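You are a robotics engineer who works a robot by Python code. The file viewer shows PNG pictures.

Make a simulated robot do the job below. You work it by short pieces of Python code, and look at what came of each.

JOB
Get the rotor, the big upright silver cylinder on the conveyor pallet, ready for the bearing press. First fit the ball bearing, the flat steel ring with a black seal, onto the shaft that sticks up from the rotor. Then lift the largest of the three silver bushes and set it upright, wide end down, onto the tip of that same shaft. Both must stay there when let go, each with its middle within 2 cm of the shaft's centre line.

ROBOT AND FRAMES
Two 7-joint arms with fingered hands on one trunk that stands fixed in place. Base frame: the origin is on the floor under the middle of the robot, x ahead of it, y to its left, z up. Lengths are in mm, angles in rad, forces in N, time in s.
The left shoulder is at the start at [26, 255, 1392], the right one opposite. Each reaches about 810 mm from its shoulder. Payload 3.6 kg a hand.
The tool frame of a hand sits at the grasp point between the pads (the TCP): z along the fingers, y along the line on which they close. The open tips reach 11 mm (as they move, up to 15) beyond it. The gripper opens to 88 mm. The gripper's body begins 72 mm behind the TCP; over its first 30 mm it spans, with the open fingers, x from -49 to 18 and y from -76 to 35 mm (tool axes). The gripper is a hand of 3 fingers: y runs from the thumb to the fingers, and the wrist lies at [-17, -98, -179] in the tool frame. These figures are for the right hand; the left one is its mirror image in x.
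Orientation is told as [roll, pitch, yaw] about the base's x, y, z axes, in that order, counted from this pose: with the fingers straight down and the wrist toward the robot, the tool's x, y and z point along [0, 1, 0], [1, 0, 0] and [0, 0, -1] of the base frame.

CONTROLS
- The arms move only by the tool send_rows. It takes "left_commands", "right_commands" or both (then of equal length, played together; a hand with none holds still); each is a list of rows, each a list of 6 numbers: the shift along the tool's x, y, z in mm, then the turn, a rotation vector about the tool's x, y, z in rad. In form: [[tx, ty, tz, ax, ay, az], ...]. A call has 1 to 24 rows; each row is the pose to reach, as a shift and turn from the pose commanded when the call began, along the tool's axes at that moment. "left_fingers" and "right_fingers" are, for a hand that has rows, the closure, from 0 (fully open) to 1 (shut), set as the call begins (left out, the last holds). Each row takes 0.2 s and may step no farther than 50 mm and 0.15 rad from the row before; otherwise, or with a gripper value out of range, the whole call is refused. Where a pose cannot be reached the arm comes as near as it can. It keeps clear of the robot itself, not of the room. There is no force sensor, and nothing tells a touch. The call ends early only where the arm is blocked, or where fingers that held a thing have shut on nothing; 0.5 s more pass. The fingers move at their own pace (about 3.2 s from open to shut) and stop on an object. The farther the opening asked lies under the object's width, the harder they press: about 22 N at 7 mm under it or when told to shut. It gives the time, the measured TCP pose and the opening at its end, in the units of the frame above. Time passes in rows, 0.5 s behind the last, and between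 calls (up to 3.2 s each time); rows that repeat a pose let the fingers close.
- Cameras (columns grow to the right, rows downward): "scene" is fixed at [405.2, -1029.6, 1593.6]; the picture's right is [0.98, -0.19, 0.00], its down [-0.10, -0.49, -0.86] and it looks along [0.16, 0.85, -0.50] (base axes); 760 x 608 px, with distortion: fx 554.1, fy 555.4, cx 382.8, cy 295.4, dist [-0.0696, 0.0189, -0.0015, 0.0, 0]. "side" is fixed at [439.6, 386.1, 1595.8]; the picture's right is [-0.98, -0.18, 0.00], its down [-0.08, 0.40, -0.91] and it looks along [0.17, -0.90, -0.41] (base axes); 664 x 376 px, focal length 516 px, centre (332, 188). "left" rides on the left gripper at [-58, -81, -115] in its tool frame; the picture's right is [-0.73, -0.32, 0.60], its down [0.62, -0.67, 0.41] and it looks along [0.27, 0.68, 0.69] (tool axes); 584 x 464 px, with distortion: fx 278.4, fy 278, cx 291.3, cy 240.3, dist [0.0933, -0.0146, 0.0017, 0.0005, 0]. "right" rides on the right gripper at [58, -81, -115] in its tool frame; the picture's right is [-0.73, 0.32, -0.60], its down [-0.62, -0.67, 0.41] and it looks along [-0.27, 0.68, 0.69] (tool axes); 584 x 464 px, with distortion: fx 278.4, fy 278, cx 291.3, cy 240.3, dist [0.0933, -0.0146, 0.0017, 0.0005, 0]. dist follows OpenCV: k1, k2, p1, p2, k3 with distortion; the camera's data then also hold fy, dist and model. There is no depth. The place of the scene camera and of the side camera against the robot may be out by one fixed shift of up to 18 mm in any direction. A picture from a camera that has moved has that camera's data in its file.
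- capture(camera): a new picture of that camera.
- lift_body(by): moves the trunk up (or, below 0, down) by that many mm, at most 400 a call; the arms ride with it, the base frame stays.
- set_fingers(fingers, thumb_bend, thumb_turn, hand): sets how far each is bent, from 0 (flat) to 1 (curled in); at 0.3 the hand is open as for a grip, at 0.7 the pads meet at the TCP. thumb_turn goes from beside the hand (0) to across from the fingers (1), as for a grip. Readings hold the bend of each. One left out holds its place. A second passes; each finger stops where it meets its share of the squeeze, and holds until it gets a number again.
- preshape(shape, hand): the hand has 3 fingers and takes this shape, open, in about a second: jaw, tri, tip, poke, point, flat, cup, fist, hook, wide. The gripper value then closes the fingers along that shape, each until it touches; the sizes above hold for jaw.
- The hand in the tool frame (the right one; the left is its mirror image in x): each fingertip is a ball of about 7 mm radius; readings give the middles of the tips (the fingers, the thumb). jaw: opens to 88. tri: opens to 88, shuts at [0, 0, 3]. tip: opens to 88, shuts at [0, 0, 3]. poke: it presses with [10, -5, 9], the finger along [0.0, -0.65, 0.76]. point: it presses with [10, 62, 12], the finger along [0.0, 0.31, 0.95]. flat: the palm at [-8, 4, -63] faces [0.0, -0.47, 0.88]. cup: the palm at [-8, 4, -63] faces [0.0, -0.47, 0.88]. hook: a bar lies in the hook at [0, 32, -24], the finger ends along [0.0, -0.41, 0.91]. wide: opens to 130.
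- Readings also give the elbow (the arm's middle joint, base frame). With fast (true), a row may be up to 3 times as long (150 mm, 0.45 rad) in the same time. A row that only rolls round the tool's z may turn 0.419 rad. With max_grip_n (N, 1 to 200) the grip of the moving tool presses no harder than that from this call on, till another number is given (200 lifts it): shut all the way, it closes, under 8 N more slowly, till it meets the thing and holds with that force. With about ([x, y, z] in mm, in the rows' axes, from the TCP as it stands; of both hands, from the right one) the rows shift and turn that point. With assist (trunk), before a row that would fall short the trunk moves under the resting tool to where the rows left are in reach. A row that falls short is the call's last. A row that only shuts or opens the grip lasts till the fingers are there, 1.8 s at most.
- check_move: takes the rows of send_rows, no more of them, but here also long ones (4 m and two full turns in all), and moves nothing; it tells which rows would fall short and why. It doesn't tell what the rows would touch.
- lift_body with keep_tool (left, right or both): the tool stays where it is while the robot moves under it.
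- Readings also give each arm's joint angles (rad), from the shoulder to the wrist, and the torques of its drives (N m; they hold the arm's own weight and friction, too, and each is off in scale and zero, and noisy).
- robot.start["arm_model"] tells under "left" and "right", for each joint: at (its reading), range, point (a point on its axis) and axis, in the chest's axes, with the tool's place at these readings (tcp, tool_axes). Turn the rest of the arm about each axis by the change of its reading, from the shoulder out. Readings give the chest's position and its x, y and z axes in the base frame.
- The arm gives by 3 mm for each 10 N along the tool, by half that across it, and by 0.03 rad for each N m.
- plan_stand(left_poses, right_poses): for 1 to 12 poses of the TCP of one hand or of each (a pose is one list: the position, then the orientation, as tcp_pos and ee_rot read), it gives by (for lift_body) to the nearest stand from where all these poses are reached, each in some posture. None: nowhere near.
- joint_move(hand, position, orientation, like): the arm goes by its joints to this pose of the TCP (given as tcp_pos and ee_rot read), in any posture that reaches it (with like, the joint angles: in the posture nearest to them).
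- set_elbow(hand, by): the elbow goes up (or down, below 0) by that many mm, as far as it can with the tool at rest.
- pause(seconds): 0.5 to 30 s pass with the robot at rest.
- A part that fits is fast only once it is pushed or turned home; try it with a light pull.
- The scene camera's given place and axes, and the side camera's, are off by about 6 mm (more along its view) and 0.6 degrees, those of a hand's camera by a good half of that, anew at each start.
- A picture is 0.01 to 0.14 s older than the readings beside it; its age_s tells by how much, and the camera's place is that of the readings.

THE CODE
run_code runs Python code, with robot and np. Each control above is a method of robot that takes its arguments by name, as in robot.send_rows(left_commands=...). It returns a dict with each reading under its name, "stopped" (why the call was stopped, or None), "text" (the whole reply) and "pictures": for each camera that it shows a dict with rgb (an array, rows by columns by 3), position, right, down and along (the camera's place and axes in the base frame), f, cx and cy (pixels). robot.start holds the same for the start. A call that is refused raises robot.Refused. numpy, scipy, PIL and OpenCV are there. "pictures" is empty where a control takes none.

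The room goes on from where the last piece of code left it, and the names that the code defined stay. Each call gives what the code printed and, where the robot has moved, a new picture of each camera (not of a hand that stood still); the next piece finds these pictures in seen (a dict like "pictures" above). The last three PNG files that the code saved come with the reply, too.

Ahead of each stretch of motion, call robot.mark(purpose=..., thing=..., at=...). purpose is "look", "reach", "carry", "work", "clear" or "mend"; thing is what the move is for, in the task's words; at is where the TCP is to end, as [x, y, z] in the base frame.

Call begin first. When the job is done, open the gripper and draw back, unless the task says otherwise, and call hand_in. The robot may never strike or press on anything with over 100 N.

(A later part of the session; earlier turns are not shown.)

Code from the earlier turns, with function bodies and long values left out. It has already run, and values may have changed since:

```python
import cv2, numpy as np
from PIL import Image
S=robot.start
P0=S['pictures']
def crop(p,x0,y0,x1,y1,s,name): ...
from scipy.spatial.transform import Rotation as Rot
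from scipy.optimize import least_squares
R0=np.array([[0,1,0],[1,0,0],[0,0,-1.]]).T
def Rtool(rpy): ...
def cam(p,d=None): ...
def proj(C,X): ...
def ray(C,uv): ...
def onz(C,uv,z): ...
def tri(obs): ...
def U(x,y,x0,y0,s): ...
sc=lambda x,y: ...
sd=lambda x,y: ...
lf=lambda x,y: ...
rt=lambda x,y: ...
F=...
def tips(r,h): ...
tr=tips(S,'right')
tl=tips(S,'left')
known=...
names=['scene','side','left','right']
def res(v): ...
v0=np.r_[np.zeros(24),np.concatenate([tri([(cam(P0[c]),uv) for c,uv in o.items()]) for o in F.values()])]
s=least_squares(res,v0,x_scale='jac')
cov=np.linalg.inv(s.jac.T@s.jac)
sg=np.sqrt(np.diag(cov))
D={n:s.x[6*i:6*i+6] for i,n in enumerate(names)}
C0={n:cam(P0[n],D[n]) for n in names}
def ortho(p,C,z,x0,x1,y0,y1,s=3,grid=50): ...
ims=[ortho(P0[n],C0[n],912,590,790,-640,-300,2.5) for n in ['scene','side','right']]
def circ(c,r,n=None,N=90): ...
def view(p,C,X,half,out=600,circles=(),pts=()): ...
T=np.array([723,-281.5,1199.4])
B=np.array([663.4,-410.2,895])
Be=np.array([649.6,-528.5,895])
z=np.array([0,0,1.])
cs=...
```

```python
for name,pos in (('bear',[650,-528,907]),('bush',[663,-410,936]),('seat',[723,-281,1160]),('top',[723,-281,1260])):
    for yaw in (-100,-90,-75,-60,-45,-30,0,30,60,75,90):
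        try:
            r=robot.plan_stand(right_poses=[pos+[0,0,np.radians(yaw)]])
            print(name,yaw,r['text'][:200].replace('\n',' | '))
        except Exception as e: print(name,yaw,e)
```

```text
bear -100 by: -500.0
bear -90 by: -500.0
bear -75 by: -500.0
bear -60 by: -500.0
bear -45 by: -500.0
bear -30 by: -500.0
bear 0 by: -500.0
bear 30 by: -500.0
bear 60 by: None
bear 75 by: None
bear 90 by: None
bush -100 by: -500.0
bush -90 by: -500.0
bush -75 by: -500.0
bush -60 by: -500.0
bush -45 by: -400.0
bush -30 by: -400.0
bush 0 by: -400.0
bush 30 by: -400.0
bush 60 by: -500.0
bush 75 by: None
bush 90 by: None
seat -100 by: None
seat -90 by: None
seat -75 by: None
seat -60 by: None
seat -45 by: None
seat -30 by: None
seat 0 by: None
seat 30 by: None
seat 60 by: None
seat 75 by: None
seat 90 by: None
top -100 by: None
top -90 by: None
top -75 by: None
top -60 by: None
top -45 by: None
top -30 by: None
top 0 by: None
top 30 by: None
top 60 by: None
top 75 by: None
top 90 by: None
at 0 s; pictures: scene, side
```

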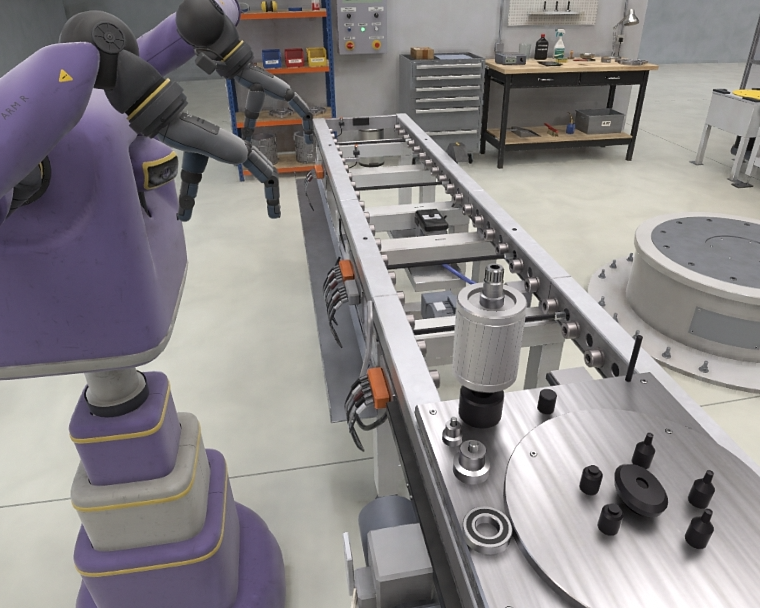

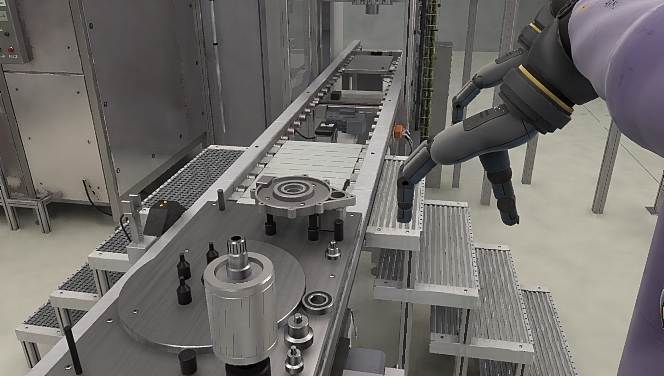

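```python
import time
def ps(poses):
    r=robot.plan_stand(right_poses=[list(map(float,p)) for p in poses]); return r['by']
t=time.time()
for zz in (907,1000,1100,1160,1220,1280):
    print(zz,[(x,ps([[x,-281,zz,0,0,0]])) for x in (600,650,680,700,715,730,760,800)],round(time.time()-t,1))
for pos in ([723,-281,1160],[723,-281,1225],[723,-281,1270]):
    print(pos,[(p,ps([pos+[0,np.radians(p),0]])) for p in (-3,-6,-10,-15,-20,-30)])
```

```text
907 [(600, -200.0), (650, -300.0), (680, -400.0), (700, -400.0), (715, -500.0), (730, -500.0), (760, -500.0), (800, -500.0)] 0.8
1000 [(600, -100.0), (650, -300.0), (680, -400.0), (700, -400.0), (715, -400.0), (730, -400.0), (760, -400.0), (800, None)] 1.9
1100 [(600, -100.0), (650, -200.0), (680, -200.0), (700, -300.0), (715, -300.0), (730, None), (760, None), (800, None)] 2.8
1160 [(600, 0.0), (650, -100.0), (680, -100.0), (700, -100.0), (715, None), (730, None), (760, None), (800, None)] 3.6
1220 [(600, 0.0), (650, 0.0), (680, 0.0), (700, None), (715, None), (730, None), (760, None), (800, None)] 4.4
1280 [(600, 0.0), (650, 0.0), (680, 0.0), (700, None), (715, None), (730, None), (760, None), (800, None)] 5.2
[723, -281, 1160] [(-3, None), (-6, -200.0), (-10, -200.0), (-15, -200.0), (-20, -200.0), (-30, -300.0)]
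[723, -281, 1225] [(-3, None), (-6, None), (-10, 0.0), (-15, -100.0), (-20, -100.0), (-30, -100.0)]
[723, -281, 1270] [(-3, None), (-6, None), (-10, 0.0), (-15, 0.0), (-20, 0.0), (-30, -100.0)]
at 0 s; pictures: scene, side
```

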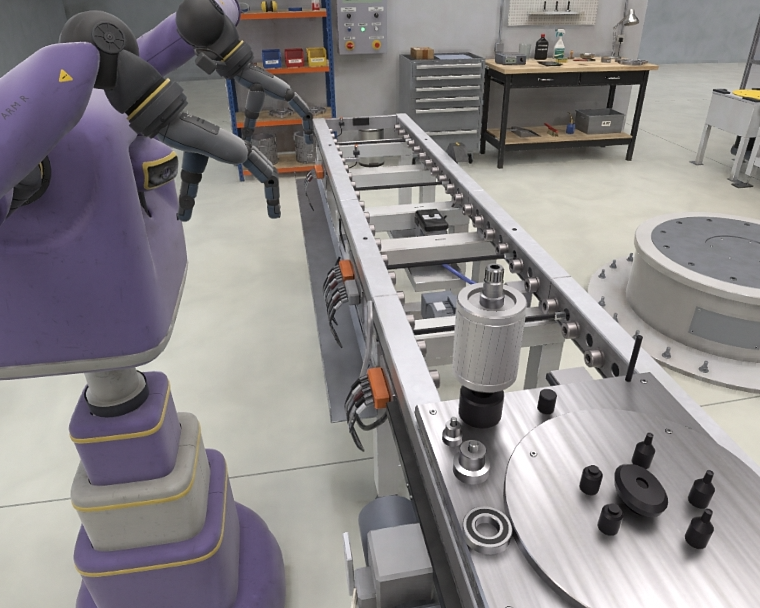

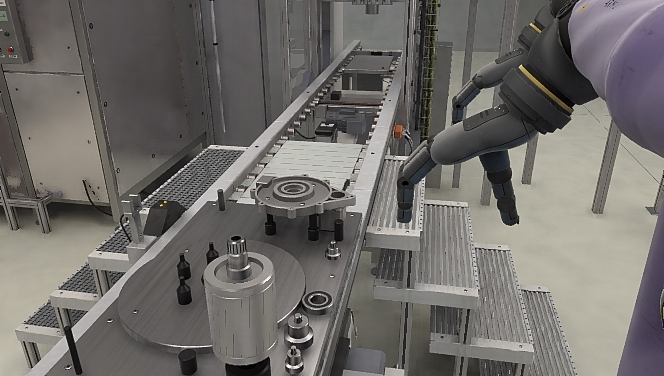

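```python
AM=S['arm_model']['right']
def fk(q,AM=AM):
    pts=np.array(AM['point'],float).copy(); ax=np.array(AM['axis'],float).copy()
    tcp=np.array(AM['tcp'],float); R=np.array(AM['tool_axes'],float).T
    for i in range(7):
        M=Rot.from_rotvec(ax[i]/np.linalg.norm(ax[i])*(q[i]-AM['at'][i])).as_matrix(); o=pts[i].copy()
        pts[i+1:]=(pts[i+1:]-o)@M.T+o; ax[i+1:]=ax[i+1:]@M.T; tcp=M@(tcp-o)+o; R=M@R
    return tcp,R,pts
for q4 in (0.035,0.1,0.2,0.3,0.4,0.5,0.6,0.7,0.8,1.0):
    q=np.array(AM['at']);q[3]=q4; _,_,p=fk(q); print(q4,np.linalg.norm(p[5]-p[1]).round(1))
def rows_from(p0,Rc,poses):
    return [list(map(float,np.r_[Rc.T@(np.array(p)-p0),Rot.from_matrix(Rc.T@R).as_rotvec()])) for p,R in poses]
p0=np.array(S['right_tcp_pos']);Rc=Rtool(S['right_ee_rot'])
r=robot.check_move(right_commands=rows_from(p0,Rc,[([x,-281,1215],Rtool([0,0,0])) for x in [500,600,650]+list(range(680,750,5))]))
print(r['text'])
```

```text
0.035 601.0
0.1 602.3
0.2 602.9
0.3 602.1
0.4 599.7
0.5 595.9
0.6 590.6
0.7 583.8
0.8 575.5
1.0 554.7
right hand would fall short: row 15, 16, 17 (row 15: the arm is stretched; short by 8.0 mm and 0.0 rad; no clear posture reaches the last pose from here; it does with the tool turned by [0.0, -0.524, 0.0] rad about the base axes; with assist the robot looks for a place from which the rows are in reach)
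right fingertips at the last pose, as now bent (base frame): [[794.0, -270.0, 1214.0], [794.0, -290.0, 1214.0], [692.0, -280.0, 1216.0]]
at 0 s; pictures: scene, side
```

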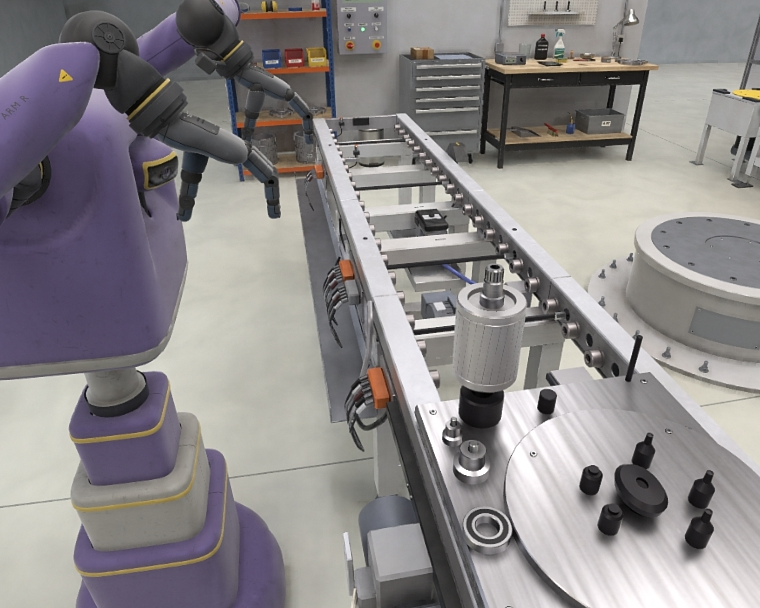

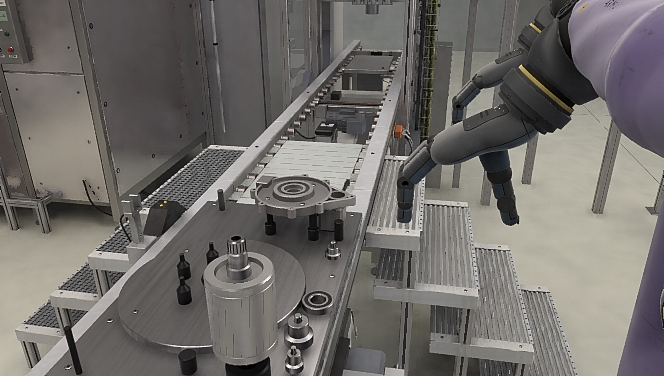

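```python
out={}
for zz in (700,750,800,850,900,950,1000,1050,1100,1150,1200,1250,1300):
    prev=None; lst=[]
    for x in range(540,860,8):
        b=ps([[x,-238,zz,0,0,0]])
        if x>540 and b!=prev: lst.append((prev,x-4)); out.setdefault(prev,[]).append((x-4-98,zz+179))
        prev=b
        if b is None and x>700: break
    print(zz,lst)
for b,l in out.items():
    if b is None or len(l)<3: continue
    l=np.array(l,float)
    s_=least_squares(lambda v:np.linalg.norm(l-v[:2],axis=1)-v[2],[30,1392+b,575]); 
    s2=least_squares(lambda v:np.linalg.norm(l-v[:2],axis=1)-575,[30,1392+b])
    print(b,s_.x.round(),s2.x.round(),s2.fun.round())
```

```text
700 [(-300.0, 632), (-400.0, 704)]
750 [(-200.0, 568), (-300.0, 648), (-400.0, 720)]
800 [(-200.0, 600), (-300.0, 664), (-400.0, 720), (-500.0, 848)]
850 [(-100.0, 544), (-200.0, 616), (-300.0, 672), (-400.0, 720), (-500.0, 832)]
900 [(-100.0, 576), (-200.0, 632), (-300.0, 680), (-400.0, 712), (-500.0, 816)]
950 [(-100.0, 592), (-200.0, 640), (-300.0, 680), (-400.0, 720), (-500.0, 800)]
1000 [(0.0, 560), (-100.0, 608), (-200.0, 648), (-300.0, 672), (-400.0, 776)]
1050 [(0.0, 584), (-100.0, 616), (-200.0, 640), (-300.0, 744), (-400.0, 752)]
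1100 [(0.0, 600), (-100.0, 624), (-200.0, 688), (-300.0, 728)]
1150 [(0.0, 608), (-100.0, 672), (-200.0, 712)]
1200 [(0.0, 656), (-100.0, 704)]
1250 [(0.0, 696)]
1300 [(0.0, 688)]
-300.0 [-711948.  168544.  731945.] [  36. 1206.] [ 20.   8.   1.  -9. -15. -24. -37.  35.  23.]
-400.0 [-846473.  125737.  856229.] [  72. 1136.] [ 17.  12.  -3. -15. -30. -25.  32.  14.]
-200.0 [-864810.  264018.  904401.] [   4. 1289.] [ 14.  12.   1.  -5. -14. -18. -34.  11.  36.]
-500.0 [-664540. -211831.  698498.] [181. 880.] [ 2. -2. -2.  2.]
-100.0 [-2281480.   935267.  2465764.] [-1.000e+00  1.418e+03] [ 17.  12.  -2. -11. -23. -30.   7.  33.]
0.0 [-926306.  446106. 1028032.] [  21. 1575.] [ 17.   4. -11. -28.  -4.  20.   2.]
at 0 s; pictures: scene, side
```

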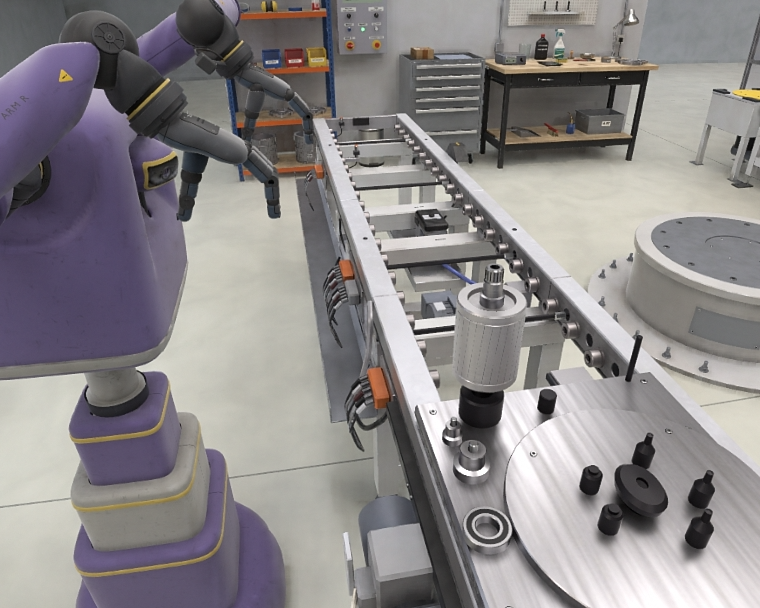

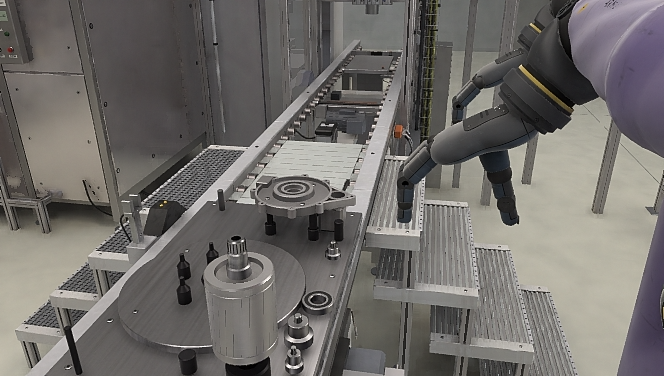

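```python
robot.mark(purpose='reach',thing='ball bearing',at=[650,-528,912])
r=robot.lift_body(by=-260); print(r['text']); last=r
```

```text
t: 3.7
left_tcp_pos: [405.4, -82.7, 1111.4]
left_ee_rot: [0.002, 0.001, 0.0]
left_opening: 87.6
left_shape: jaw
left_bend: [0.3, 0.3, 0.97]
left_fingertips: [[-9.6, 51.3, 2.6], [10.1, 50.8, 2.8], [0.3, -50.8, 1.2]]
left_joint angles: [1.929, -0.084, -1.21, 1.782, 1.182, -2.021, 1.693]
left_joint torques: [10.66, 0.71, 7.07, -0.62, -0.31, 0.04, 0.06]
left_elbow: [377.7, 200.3, 1204.3]
right_tcp_pos: [344.9, -387.8, 1107.8]
right_ee_rot: [0.0, -0.001, -0.003]
right_opening: 87.4
right_shape: jaw
right_bend: [0.3, 0.3, 0.97]
right_fingertips: [[10.1, 50.8, 2.5], [-10.0, 51.5, 3.3], [0.0, -50.4, 0.3]]
right_joint angles: [0.504, 1.304, 0.546, 2.403, 1.571, -1.92, 0.723]
right_joint torques: [3.83, 9.43, 3.73, -2.11, -0.51, 0.32, -0.02]
right_elbow: [122.2, -560.5, 1076.6]
trunk travel left (down, up): [-274.0, 483.0]
chest position: [61.8, -1.4, 1132.3]
chest axes: [[0.988, 0.0002, -0.1545], [0.0, 1.0, 0.0015], [0.1545, -0.0015, 0.988]]
at 4 s; pictures: scene, right, left, side
```

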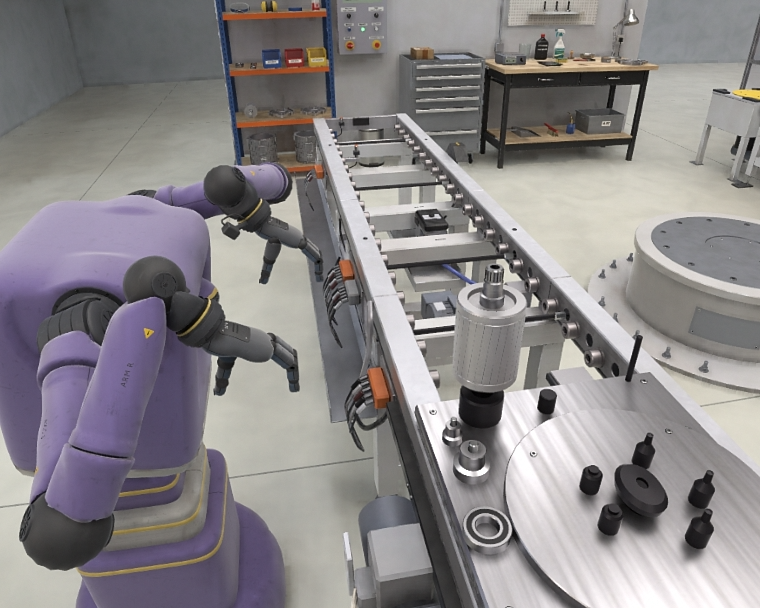

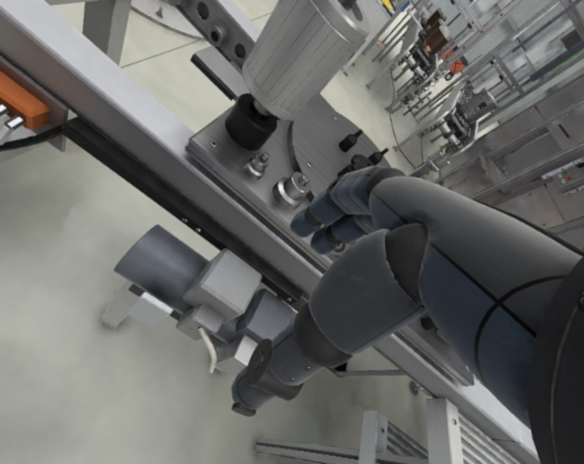

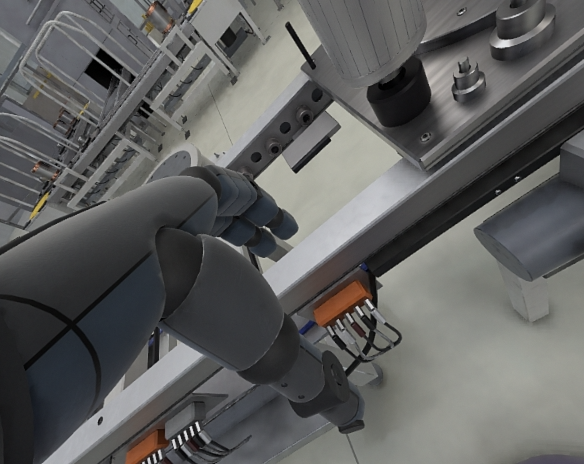

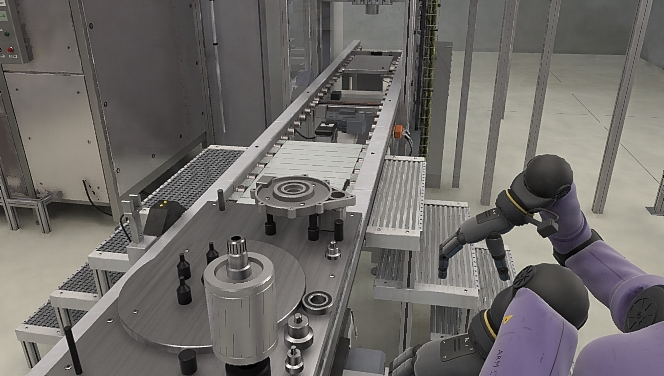

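```python
LOG=[(S,P0),(last,dict(seen))]
def cur(r=None):
    r=r or last
    return np.array(r['right_tcp_pos'],float),Rtool(r['right_ee_rot'])
def Rd(r,p,y): return Rtool(np.radians([r,p,y]))
def slerp(Ra,Rb,t): return Ra@Rot.from_rotvec(t*Rot.from_matrix(Ra.T@Rb).as_rotvec()).as_matrix()
def bez(P,t):
    P=[np.array(p,float) for p in P]
    while len(P)>1: P=[a*(1-t)+b*t for a,b in zip(P[:-1],P[1:])]
    return P[0]
def ease(t): return 0.6*(3*t*t-2*t**3)+0.4*t
def path(P,Ra,Rb,n): return [(bez(P,ease(i/n)),slerp(Ra,Rb,ease(i/n))) for i in range(1,n+1)]
def steps(rows):
    a=np.vstack([np.zeros(6),rows]); d=np.diff(a,axis=0); return np.linalg.norm(d[:,:3],axis=1).max().round(1),np.linalg.norm(d[:,3:],axis=1).max().round(3)
p0,Rc=cur(); Rg=Rd(0,-3,-82)
poses=path([p0,[520,-470,1100],[650,-528,1050],[650,-528,975]],Rc,Rg,15)
rows=rows_from(p0,Rc,poses); print(steps(rows))
print(robot.check_move(right_commands=rows+rows_from(p0,Rc,[([650,-528,940],Rg),([650,-528,908],Rg)]))['text'])
```

```text
(np.float64(38.0), np.float64(0.124))
every row is in reach
right fingertips at the last pose, as now bent (base frame): [[665.0, -575.0, 907.0], [646.0, -578.0, 908.0], [641.0, -476.0, 904.0]]
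at 4 s; pictures: scene, side
```

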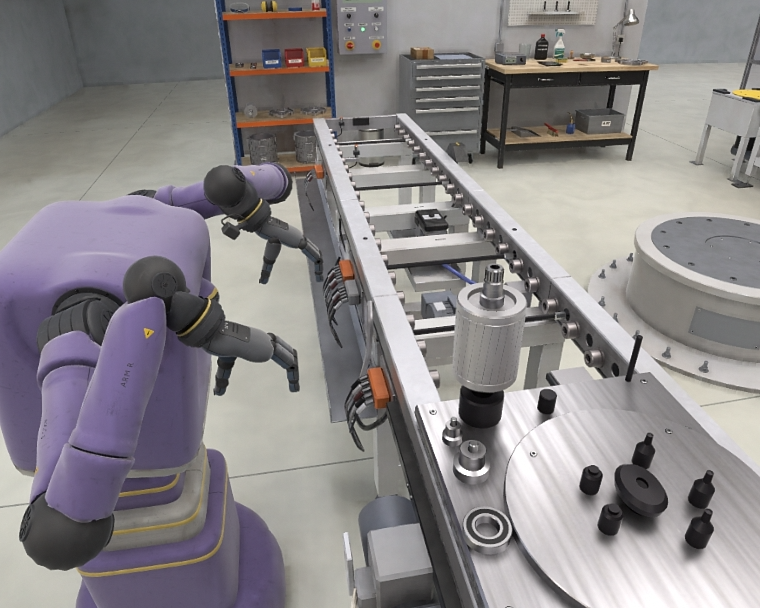

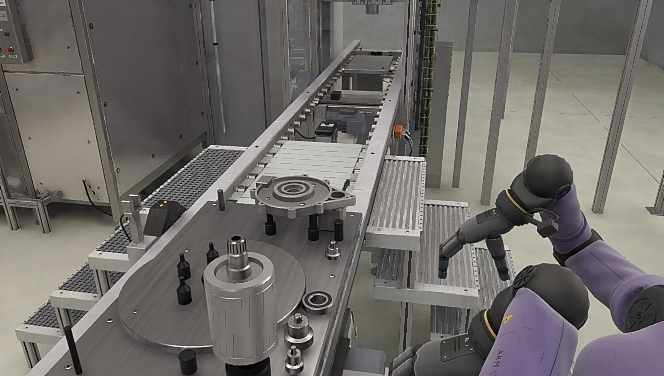

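```python
robot.mark(purpose='reach',thing='ball bearing',at=[650,-528,912])
last=robot.send_rows(right_commands=rows,right_fingers=0); print(last['text'])
```

```text
t: 7.8
left_tcp_pos: [405.1, -82.7, 1110.9]
left_ee_rot: [0.002, 0.001, 0.0]
left_opening: 87.6
left_shape: jaw
left_bend: [0.3, 0.3, 0.97]
left_fingertips: [[-9.6, 51.3, 2.6], [10.1, 50.8, 2.8], [0.3, -50.8, 1.2]]
left_joint angles: [1.929, -0.086, -1.21, 1.785, 1.182, -2.023, 1.698]
left_joint torques: [11.16, 0.39, 7.17, -0.68, -0.34, 0.06, 0.01]
left_elbow: [377.7, 200.3, 1204.3]
right_tcp_pos: [648.8, -526.8, 974.7]
right_ee_rot: [0.002, -0.052, -1.426]
right_opening: 87.5
right_shape: jaw
right_bend: [0.3, 0.3, 0.97]
right_fingertips: [[10.1, 50.8, 2.5], [-10.0, 51.5, 3.3], [-0.2, -51.8, 0.7]]
right_joint angles: [-0.998, 2.536, 0.635, 0.946, 1.546, -1.299, 1.707]
right_joint torques: [14.78, 2.6, 3.52, -4.33, -0.71, -0.06, 0.0]
right_elbow: [330.9, -418.0, 1219.7]
right joints allow a turn about the tool's z of: [0.175, -1.92]
trunk travel left (down, up): [-274.0, 483.0]
chest position: [63.5, -0.9, 1132.5]
chest axes: [[0.9879, 0.0002, -0.1553], [0.0, 1.0, 0.0013], [0.1553, -0.0013, 0.9879]]
at 8 s; pictures: scene, right, side
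```

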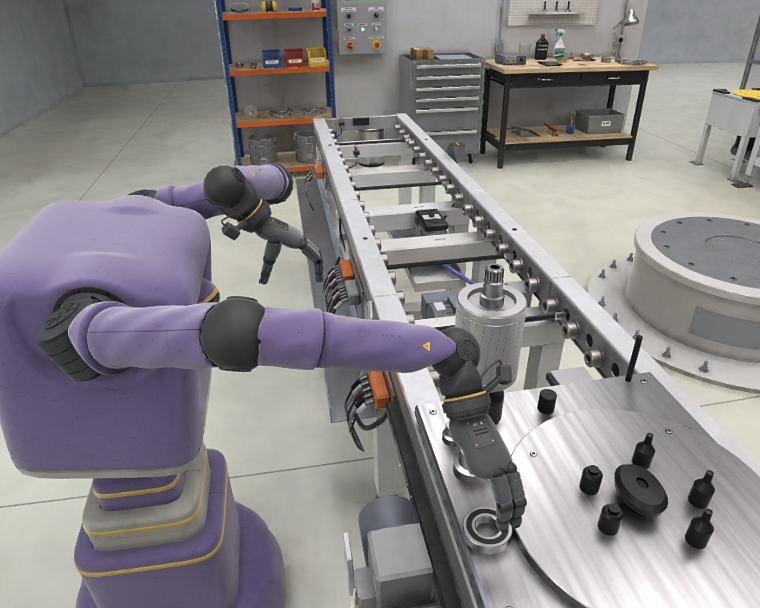

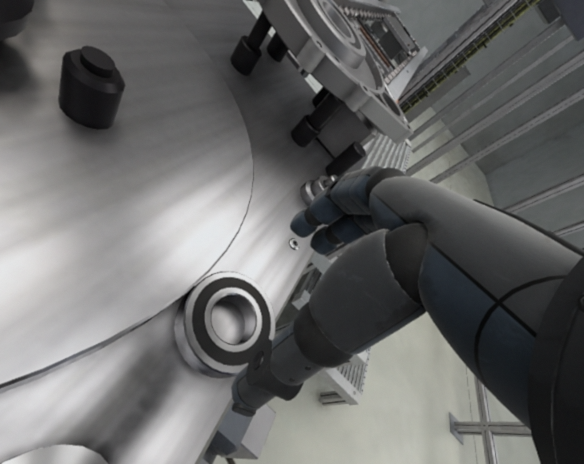

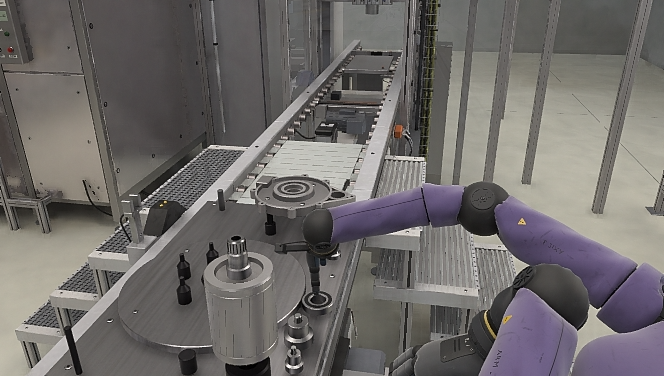

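```python
P1=LOG[1][1]; P2=dict(seen); LOG.append((last,P2))
print(P1.keys(),P2.keys())
crop(P2['right'],160,160,360,390,5,'a.png')
crop(P1['right'],180,90,380,230,5,'b.png')
crop(P1['left'],384,0,584,170,5,'c.png')
p0,Rc=cur()
print(robot.check_move(right_commands=rows_from(p0,Rc,[([650,-528,940],Rg),([650,-528,908],Rg)]))['text'])
print(robot.check_move(right_commands=rows_from(p0,Rc,[([640,-528,1050],Rd(0,-3,-60)),([620,-500,1150],Rd(0,-3,-30)),([620,-400,1150],Rd(0,-3,-10)),([680,-281,1120],Rd(0,-3,-10)),([750,-281,1090],Rd(0,-3,-10))]))['text'])
```

```text
dict_keys(['scene', 'right', 'left', 'side']) dict_keys(['scene', 'right', 'left', 'side'])
every row is in reach
right fingertips at the last pose, as now bent (base frame): [[666.0, -577.0, 908.0], [647.0, -580.0, 908.0], [642.0, -476.0, 904.0]]
right hand would fall short: row 5 (row 5: joint 2 at its end (1 is at the shoulder); short by 51.0 mm and 0.0 rad; another posture of the arm reaches the last pose; with assist the robot looks for a place from which the rows are in reach)
right fingertips at the last pose, as now bent (base frame): [[803.0, -280.0, 1089.0], [799.0, -300.0, 1089.0], [700.0, -272.0, 1086.0]]
at 8 s; pictures: scene, side, a.png, b.png, c.png
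```

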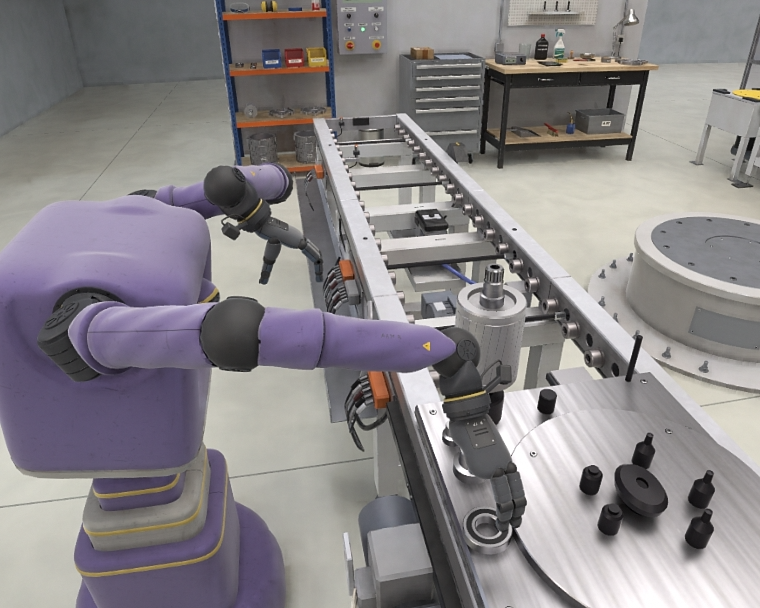

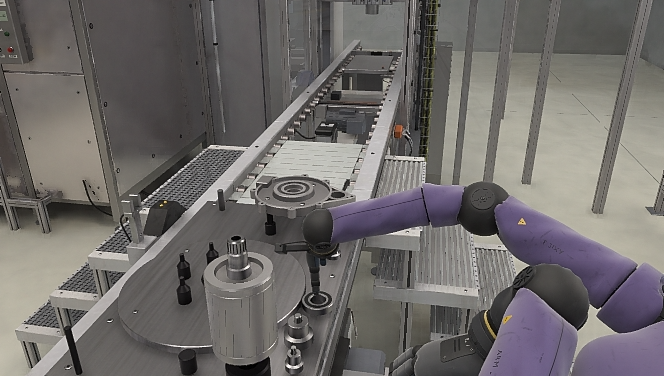

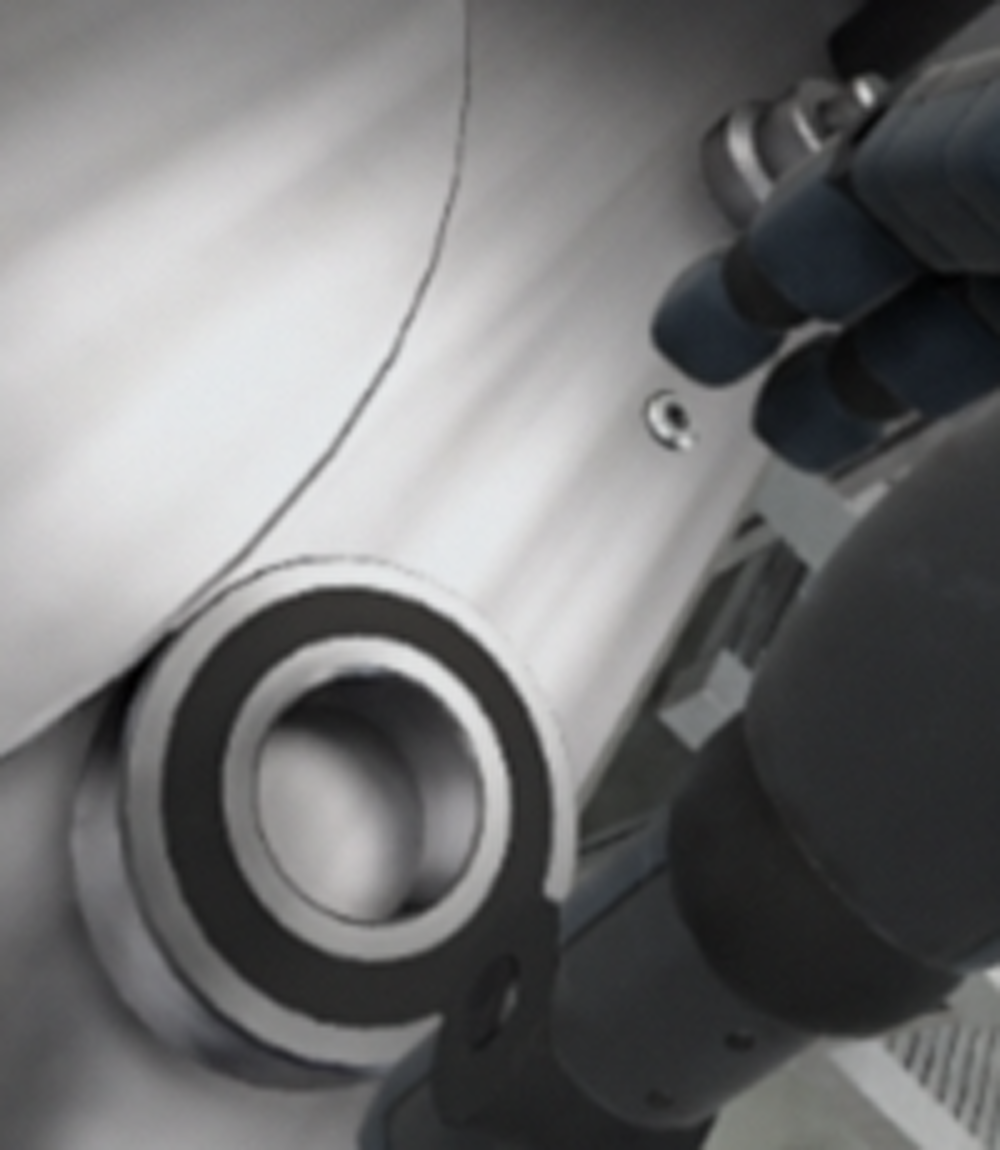

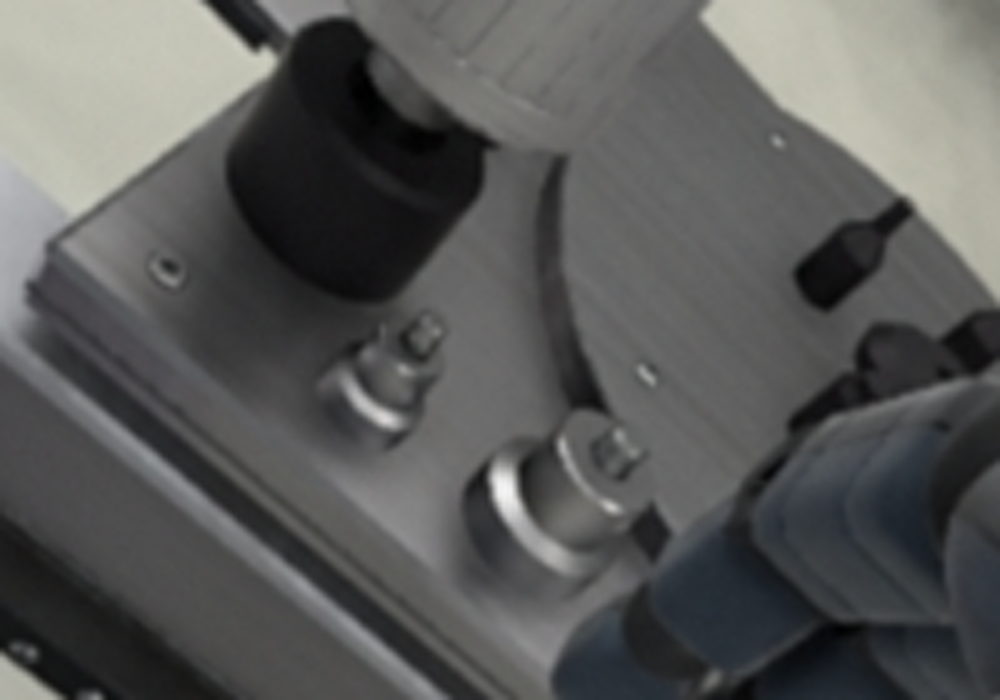

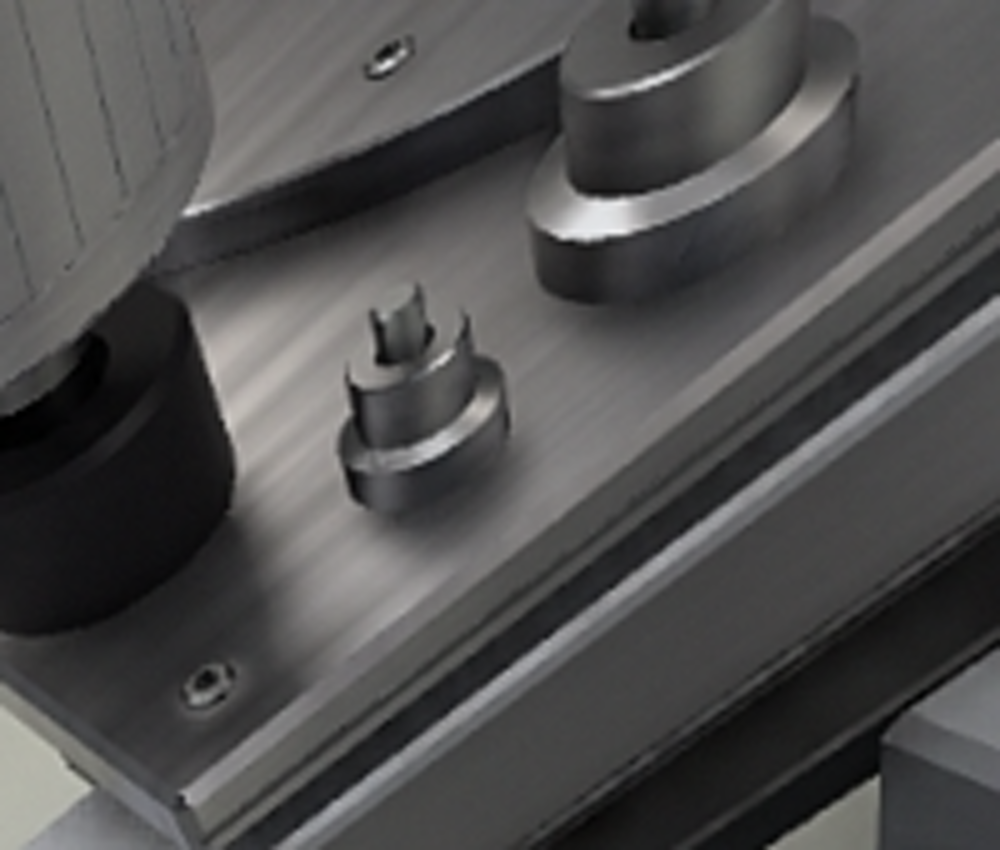

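```python
from scipy.ndimage import map_coordinates, gaussian_filter1d
def gray(p): return p['rgb'].astype(float).mean(2)
def edges(p,C,c,r,sign,w=2.5,n=None,N=72,thr=25):
    g=gray(p); ts=np.linspace(-w,w,41); pts=[]
    ring=circ(c,1,n,N)-np.array(c)
    for e in ring:
        uv=proj(C,np.array(c)+np.outer(r+ts,e))
        if uv.min()<2 or uv[:,0].max()>g.shape[1]-3 or uv[:,1].max()>g.shape[0]-3: continue
        v=map_coordinates(g,[uv[:,1],uv[:,0]],order=1)
        d=sign*gaussian_filter1d(v,3,order=1,mode='nearest'); i=d.argmax()
        if i<3 or i>37 or sign*(v[min(40,i+8)]-v[max(0,i-8)])<thr: continue
        lo=i;hi=i
        while lo>0 and d[lo-1]>0.4*d[i]: lo-=1
        while hi<40 and d[hi+1]>0.4*d[i]: hi+=1
        wt=d[lo:hi+1]-0.4*d[i]; pts.append((uv[lo:hi+1]*wt[:,None]).sum(0)/wt.sum())
    return np.array(pts)
def cres(C,uv,c,r,n=np.array([0,0,1.])):
    d=ray(C,uv); X=C['c']+d*(((c-C['c'])@n)/(d@n))[:,None]
    e=X-c; L=np.linalg.norm(e,axis=1,keepdims=True); Y=c+e/L*r
    q=proj(C,Y); t=proj(C,Y+0.1*np.cross(n,e/L))-q; t/=np.linalg.norm(t,axis=1,keepdims=True)
    return (uv-q)[:,0]*t[:,1]-(uv-q)[:,1]*t[:,0]
r2=lambda x,y:U(x,y,160,160,5); r1=lambda x,y:U(x,y,180,90,5); l1=lambda x,y:U(x,y,384,0,5)
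Cr=cam(P2['right'],D['right'])
for pts in ([(163,800),(350,586),(553,820),(370,1026)],[(224,790),(360,636),(511,805),(370,959)],[(259,790),(362,668),(481,800),(370,922)]):
    uv=np.array([r2(*p) for p in pts])
    s_=least_squares(lambda v:cres(Cr,uv,np.r_[v[:2],910.6],v[2]),[650,-528,25]); print(s_.x.round(1))
cb=np.r_[s_.x[:2],910.6]
E={}
for key,(p,C,c) in {(0,'scene'):(P0['scene'],C0['scene'],[648.5,-530.5,910.6]),(0,'side'):(P0['side'],C0['side'],[649.6,-528.5,910.6]),(0,'right'):(P0['right'],C0['right'],[650,-528.5,910.6]),(2,'right'):(P2['right'],Cr,cb)}.items():
    E[key]=[edges(p,C,c,30,1,3),edges(p,C,c,22.3,-1,3)]
    for uv in E[key]:
        s_=least_squares(lambda v:cres(C,uv,np.r_[v[:2],910.6],v[2]),[650,-528,25],loss='soft_l1',f_scale=.2); print(key,len(uv),s_.x.round(2),s_.fun.std().round(2))
print(onz(Cr,r2(670,418),896),onz(C0['side'],sd(761,580),896))
```

```text
[ 650.8 -532.5   30. ]
[ 650.7 -532.6   22.2]
[ 650.8 -532.3   17.4]
(0, 'scene') 72 [ 648.66 -529.06   30.58] 0.12
(0, 'scene') 72 [ 648.71 -528.88   22.49] 0.11
(0, 'side') 72 [ 649.08 -529.58   30.51] 0.14
(0, 'side') 72 [ 648.91 -529.21   22.31] 0.16
(0, 'right') 72 [ 650.89 -529.     29.6 ] 0.08
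(0, 'right') 72 [ 650.96 -528.99   22.91] 0.08
(2, 'right') 63 [ 650.89 -532.28   30.17] 0.1
(2, 'right') 72 [ 650.9  -532.43   22.24] 0.08
[[ 641.99736645 -648.90082515  896.        ]] [[ 638.8462935  -645.81959255  896.        ]]
at 8 s; pictures: none, as the robot has not moved
```

```python
def tile(lst,name,cols=3):
    ims=[view(*a) for a in lst]
    while len(ims)%cols: ims.append(np.zeros_like(ims[0]))
    Image.fromarray(np.vstack([np.hstack(ims[i:i+cols]) for i in range(0,len(ims),cols)])).save(name)
lst=[]
for i,c,h in ((0,'scene','right'),(1,'scene','right'),(2,'scene','right'),(0,'scene','left'),(1,'scene','left'),(1,'side','left')):
    r_,P=LOG[i]; t=tips(r_,h); lst.append((P[c],C0[c],np.array(r_[h+'_tcp_pos'])+[0,0,20],70,500,(),t))
tile(lst,'a.png')
t=tips(last,'right')
def ball(C,X,r): return circ(X,r,X-C['c'],40)
Image.fromarray(view(P2['right'],Cr,np.array(last['right_tcp_pos']),80,900,[ball(Cr,x,7.5) for x in t],t)).save('b.png')
```

```text
view origin 164 131 4
view origin 193 312 4
view origin 430 423 4
view origin 225 75 5
view origin 248 226 6
view origin 375 331 4
view origin 139 145 3
at 8 s; pictures: a.png, b.png
```

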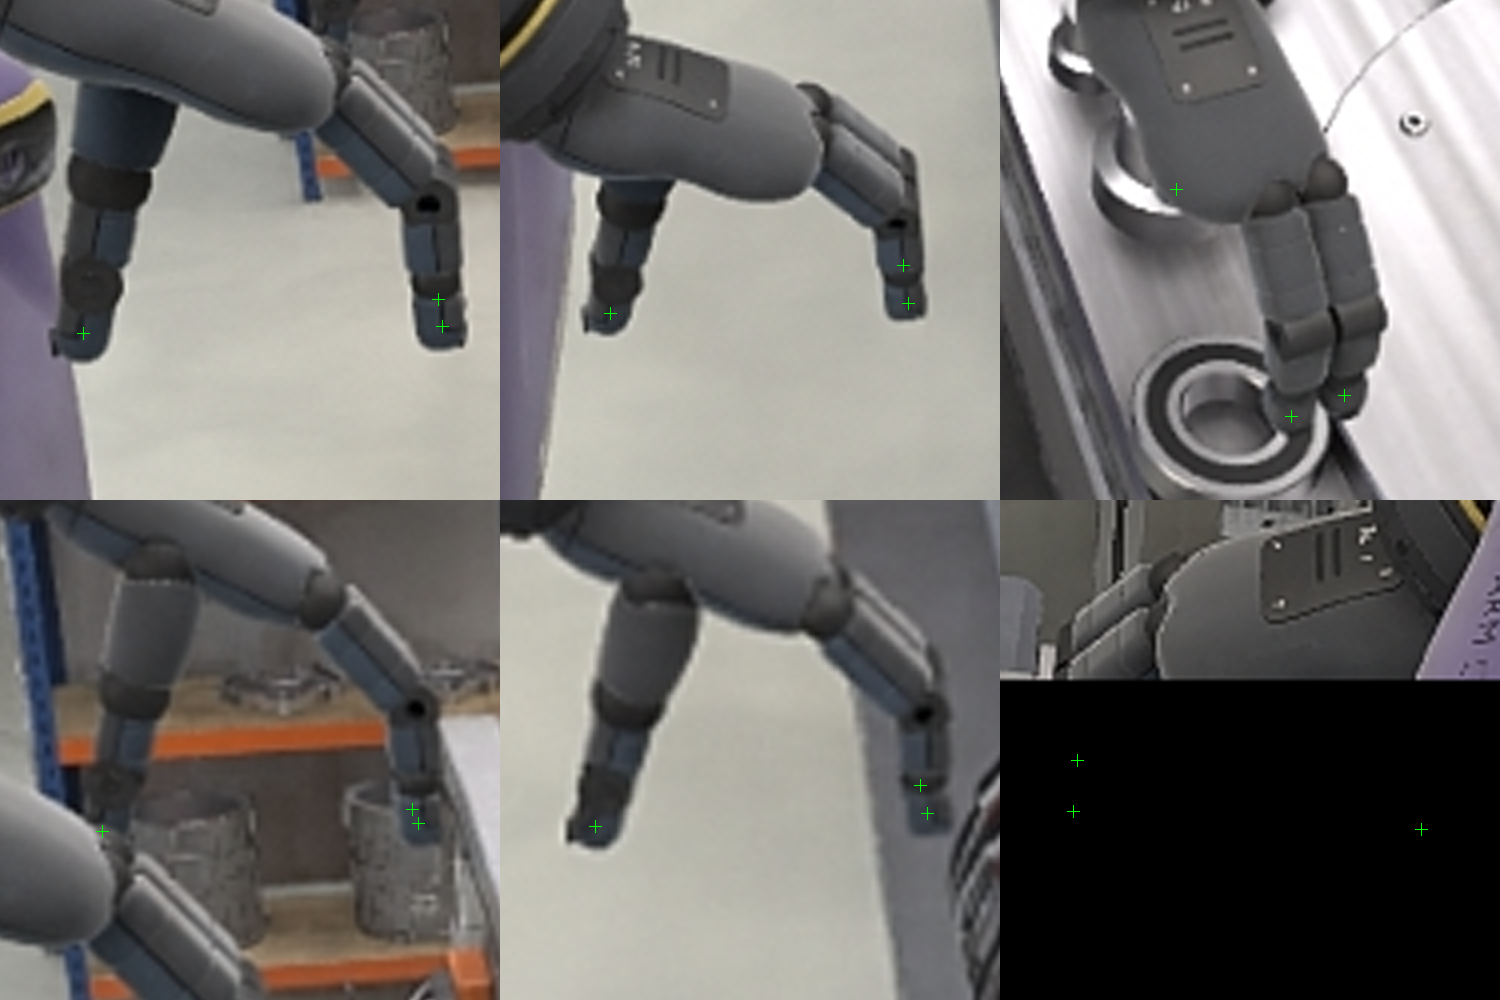

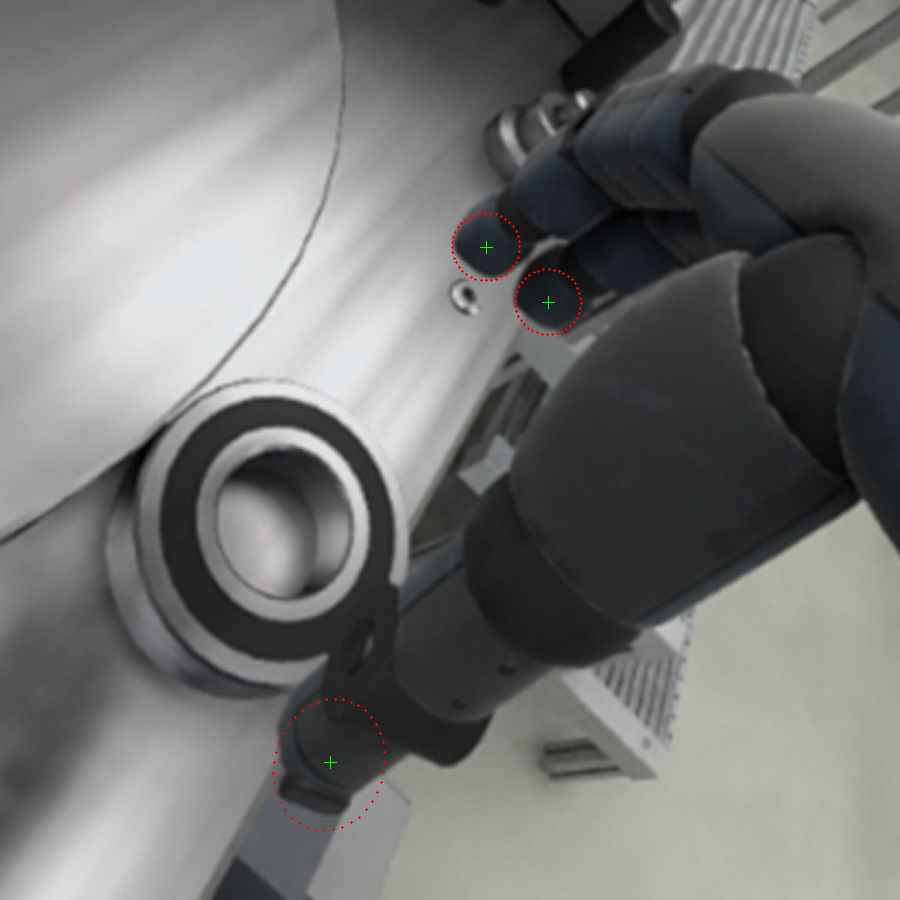

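```python
FW={k:[((0,c),uv,0.5) for c,uv in o.items()] for k,o in F.items() if k!='bear'}
FW['screw1']+=[((1,'right'),r1(169,270),.5),((1,'left'),l1(208,684),.5)]
FW['screw2']+=[((1,'right'),r1(648,373),.5),((1,'left'),l1(388,56),.5)]
FW['small']+=[((1,'right'),r1(429,325),.7),((1,'left'),l1(396,303),.7)]
FW['big']+=[((1,'right'),r1(628,443),.7)]
FW['screw3']=[((2,'right'),r2(671,418),.6),((0,'side'),sd(761,580),.6)]
FW['mid']=[((2,'right'),r2(873,90),1.),((0,'side'),sd(765,411),.7)]
FT={'pip':[((0,'scene'),'right',U(429,203,164,131,4)),((1,'scene'),'right',U(397,223,193,312,4)),((0,'side'),'left',U(125,615,380,60,5))],
'scA':[((1,'scene'),'right',U(213,104,193,312,4)),((2,'scene'),'right',U(186,88,430,423,4)),((1,'side'),'left',U(281,103,375,331,4)),((0,'side'),'left',U(446,331,380,60,5))],
'scB':[((2,'scene'),'right',U(253,70,430,423,4)),((1,'side'),'left',U(277,45,375,331,4))],
'pip2':[((0,'scene'),'left',U(415,208,225,75,5)),((1,'scene'),'left',U(423,214,248,226,6)),((0,'side'),'right',U(391,231,380,60,5))]}
KN=[((0,c),X,uv,2.) for c,X,uv in known]
t=tips(LOG[2][0],'right')
KN+=[((2,'scene'),t[1],U(290,412,430,423,4),1.2),((2,'scene'),t[0],U(345,396,430,423,4),1.2),((2,'right'),t[0],U(486,244,139,145,3),2),((2,'right'),t[1],U(547,297,139,145,3),2),((2,'right'),t[2],U(330,748,139,145,3),4)]
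def Cof(key,D,PN=None):
    i,c=key; d=D[c].copy()
    if PN and key in PN: d=d+PN[key]
    return cam(LOG[i][1][c],d)
def BA():
    hk=sorted({o[0] for l in FW.values() for o in l if o[0][1] in('left','right')}|{k for k in E if k[1]=='right'})
    def un(v):
        Dd={n:v[6*i:6*i+6] for i,n in enumerate(names)}; j=24
        PN={k:v[j+6*i:j+6*i+6] for i,k in enumerate(hk)}; j+=6*len(hk)
        W={k:v[j+3*i:j+3*i+3] for i,k in enumerate(FW)}; j+=3*len(FW)
        Tt={k:v[j+3*i:j+3*i+3] for i,k in enumerate(FT)}; j+=3*len(FT)
        return Dd,PN,W,Tt,v[j:]
    def rs(v):
        Dd,PN,W,Tt,b=un(v); r=[]; cache={}
        def G(k):
            if k not in cache: cache[k]=Cof(k,Dd,PN)
            return cache[k]
        for n in names:
            sp,sr=(10,0.007) if n in('scene','side') else (2.2,0.004)
            r+=list(Dd[n][:3]/sp)+list(Dd[n][3:]/sr)
        for k in hk: r+=list(PN[k][:3]/0.5)+list(PN[k][3:]/0.0012)
        for k,l in FW.items():
            for key,uv,sg in l: r+=list((proj(G(key),W[k])[0]-uv)/sg)
        for k,l in FT.items():
            for key,h,uv in l:
                rr=LOG[key[0]][0]; X=np.array(rr[h+'_tcp_pos'])+Rtool(rr[h+'_ee_rot'])@(Tt[k]*([1,1,1] if h=='right' else [-1,1,1]))
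                r+=list((proj(G(key),X)[0]-uv)/0.7)
        for key,X,uv,sg in KN: r+=list((proj(G(key),X)[0]-uv)/sg)
        for key,(eo,ei) in E.items():
            a=cres(G(key),eo,b[:3],b[3]);c=cres(G(key),ei,b[:3],b[4])
            m=(a.mean()-c.mean())/2
            r+=list((a-m)/0.8)+list((c+m)/0.8)+[m/0.3]
        r.append((W['screw1'][2]-W['screw3'][2])/0.7)
        return np.array(r)
    v0=np.r_[np.concatenate([D[n] for n in names]),np.zeros(6*len(hk)),np.concatenate([tri([(Cof(k,D),uv) for k,uv,_ in l]) for l in FW.values()]),np.zeros(3*len(FT)),650,-530,910,30,22]
    s=least_squares(rs,v0,x_scale='jac'); sg=np.sqrt(np.diag(np.linalg.inv(s.jac.T@s.jac)))
    print('cost',s.cost,len(s.fun),np.abs(s.fun).max())
    return un(s.x),un(sg)
(D,PN,W,Tt,bb),sg=BA()
np.set_printoptions(suppress=True,linewidth=150)
for n in names: print(n,D[n].round(4),sg[0][n].round(4))
for k in W: print(k,W[k].round(1),sg[2][k].round(1))
for k in Tt: print(k,Tt[k].round(1))
print(bb.round(2),sg[4].round(2)); print({k:v.round(3) for k,v in PN.items()})
C0={n:cam(P0[n],D[n]) for n in names}
Cr=Cof((2,'right'),D,PN)
Image.fromarray(view(P2['right'],Cr,bb[:3],40,900,[circ(bb[:3]-z,35),circ(bb[:3]-15*z,35),circ(bb[:3]-z,16.5),circ(bb[:3]-15*z,16.5)])).save('a.png')
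```

```text
cost 29.139097381765446 728 2.2238854874381158
scene [  2.8914 -18.106   10.9615   0.0054   0.0101  -0.005 ] [2.4108 2.5928 1.3421 0.0031 0.0029 0.0017]
side [-2.4981 -6.1309 -7.2437 -0.0011  0.0015 -0.0064] [1.492  1.5073 1.8831 0.0016 0.0017 0.0026]
left [-1.0499 -1.3051  0.1162 -0.0002  0.0024 -0.0005] [1.4513 1.5847 1.5911 0.0029 0.0025 0.0027]
right [ 0.7357  0.8799 -4.8925  0.0017 -0.0035  0.0002] [0.9225 0.9208 0.9328 0.002  0.0019 0.0024]
tip [ 723.8 -282.1 1199. ] [0.9 0.9 0.9]
screw1 [ 640.4 -261.8  894.1] [1.  0.9 1.3]
screw2 [ 770.1 -416.3  914.1] [1.1 0.9 1.2]
big [ 664.2 -411.5  955.2] [0.8 0.8 1.1]
small [ 654.3 -336.6  941. ] [0.8 0.8 1.1]
screw3 [ 640.1 -650.2  894.1] [0.9 1.8 1.5]
mid [ 655.4 -744.9  932.8] [1.2 7.3 4. ]
pip [-18.6  51.5 -36.8]
scA [-26.3  -1.7 -98.2]
scB [ -2.2  -1.4 -98.2]
pip2 [ 22.9  52.  -36.8]
[ 649.73 -530.97  909.73   30.64   22.44] [0.54 0.6  0.86 0.18 0.17]
{(0, 'left'): array([ 0.003,  0.158,  0.069,  0.001,  0.   , -0.   ]), (0, 'right'): array([-0.014,  0.059, -0.13 ,  0.   , -0.   , -0.   ]), (1, 'left'): array([-0.057, -0.226, -0.063, -0.001,  0.   ,  0.   ]), (1, 'right'): array([ 0.077, -0.134, -0.127, -0.001, -0.   ,  0.   ]), (2, 'right'): array([-0.025,  0.121,  0.005,  0.   , -0.   ,  0.   ])}
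view origin 178 261 8
at 8 s; pictures: a.png
```

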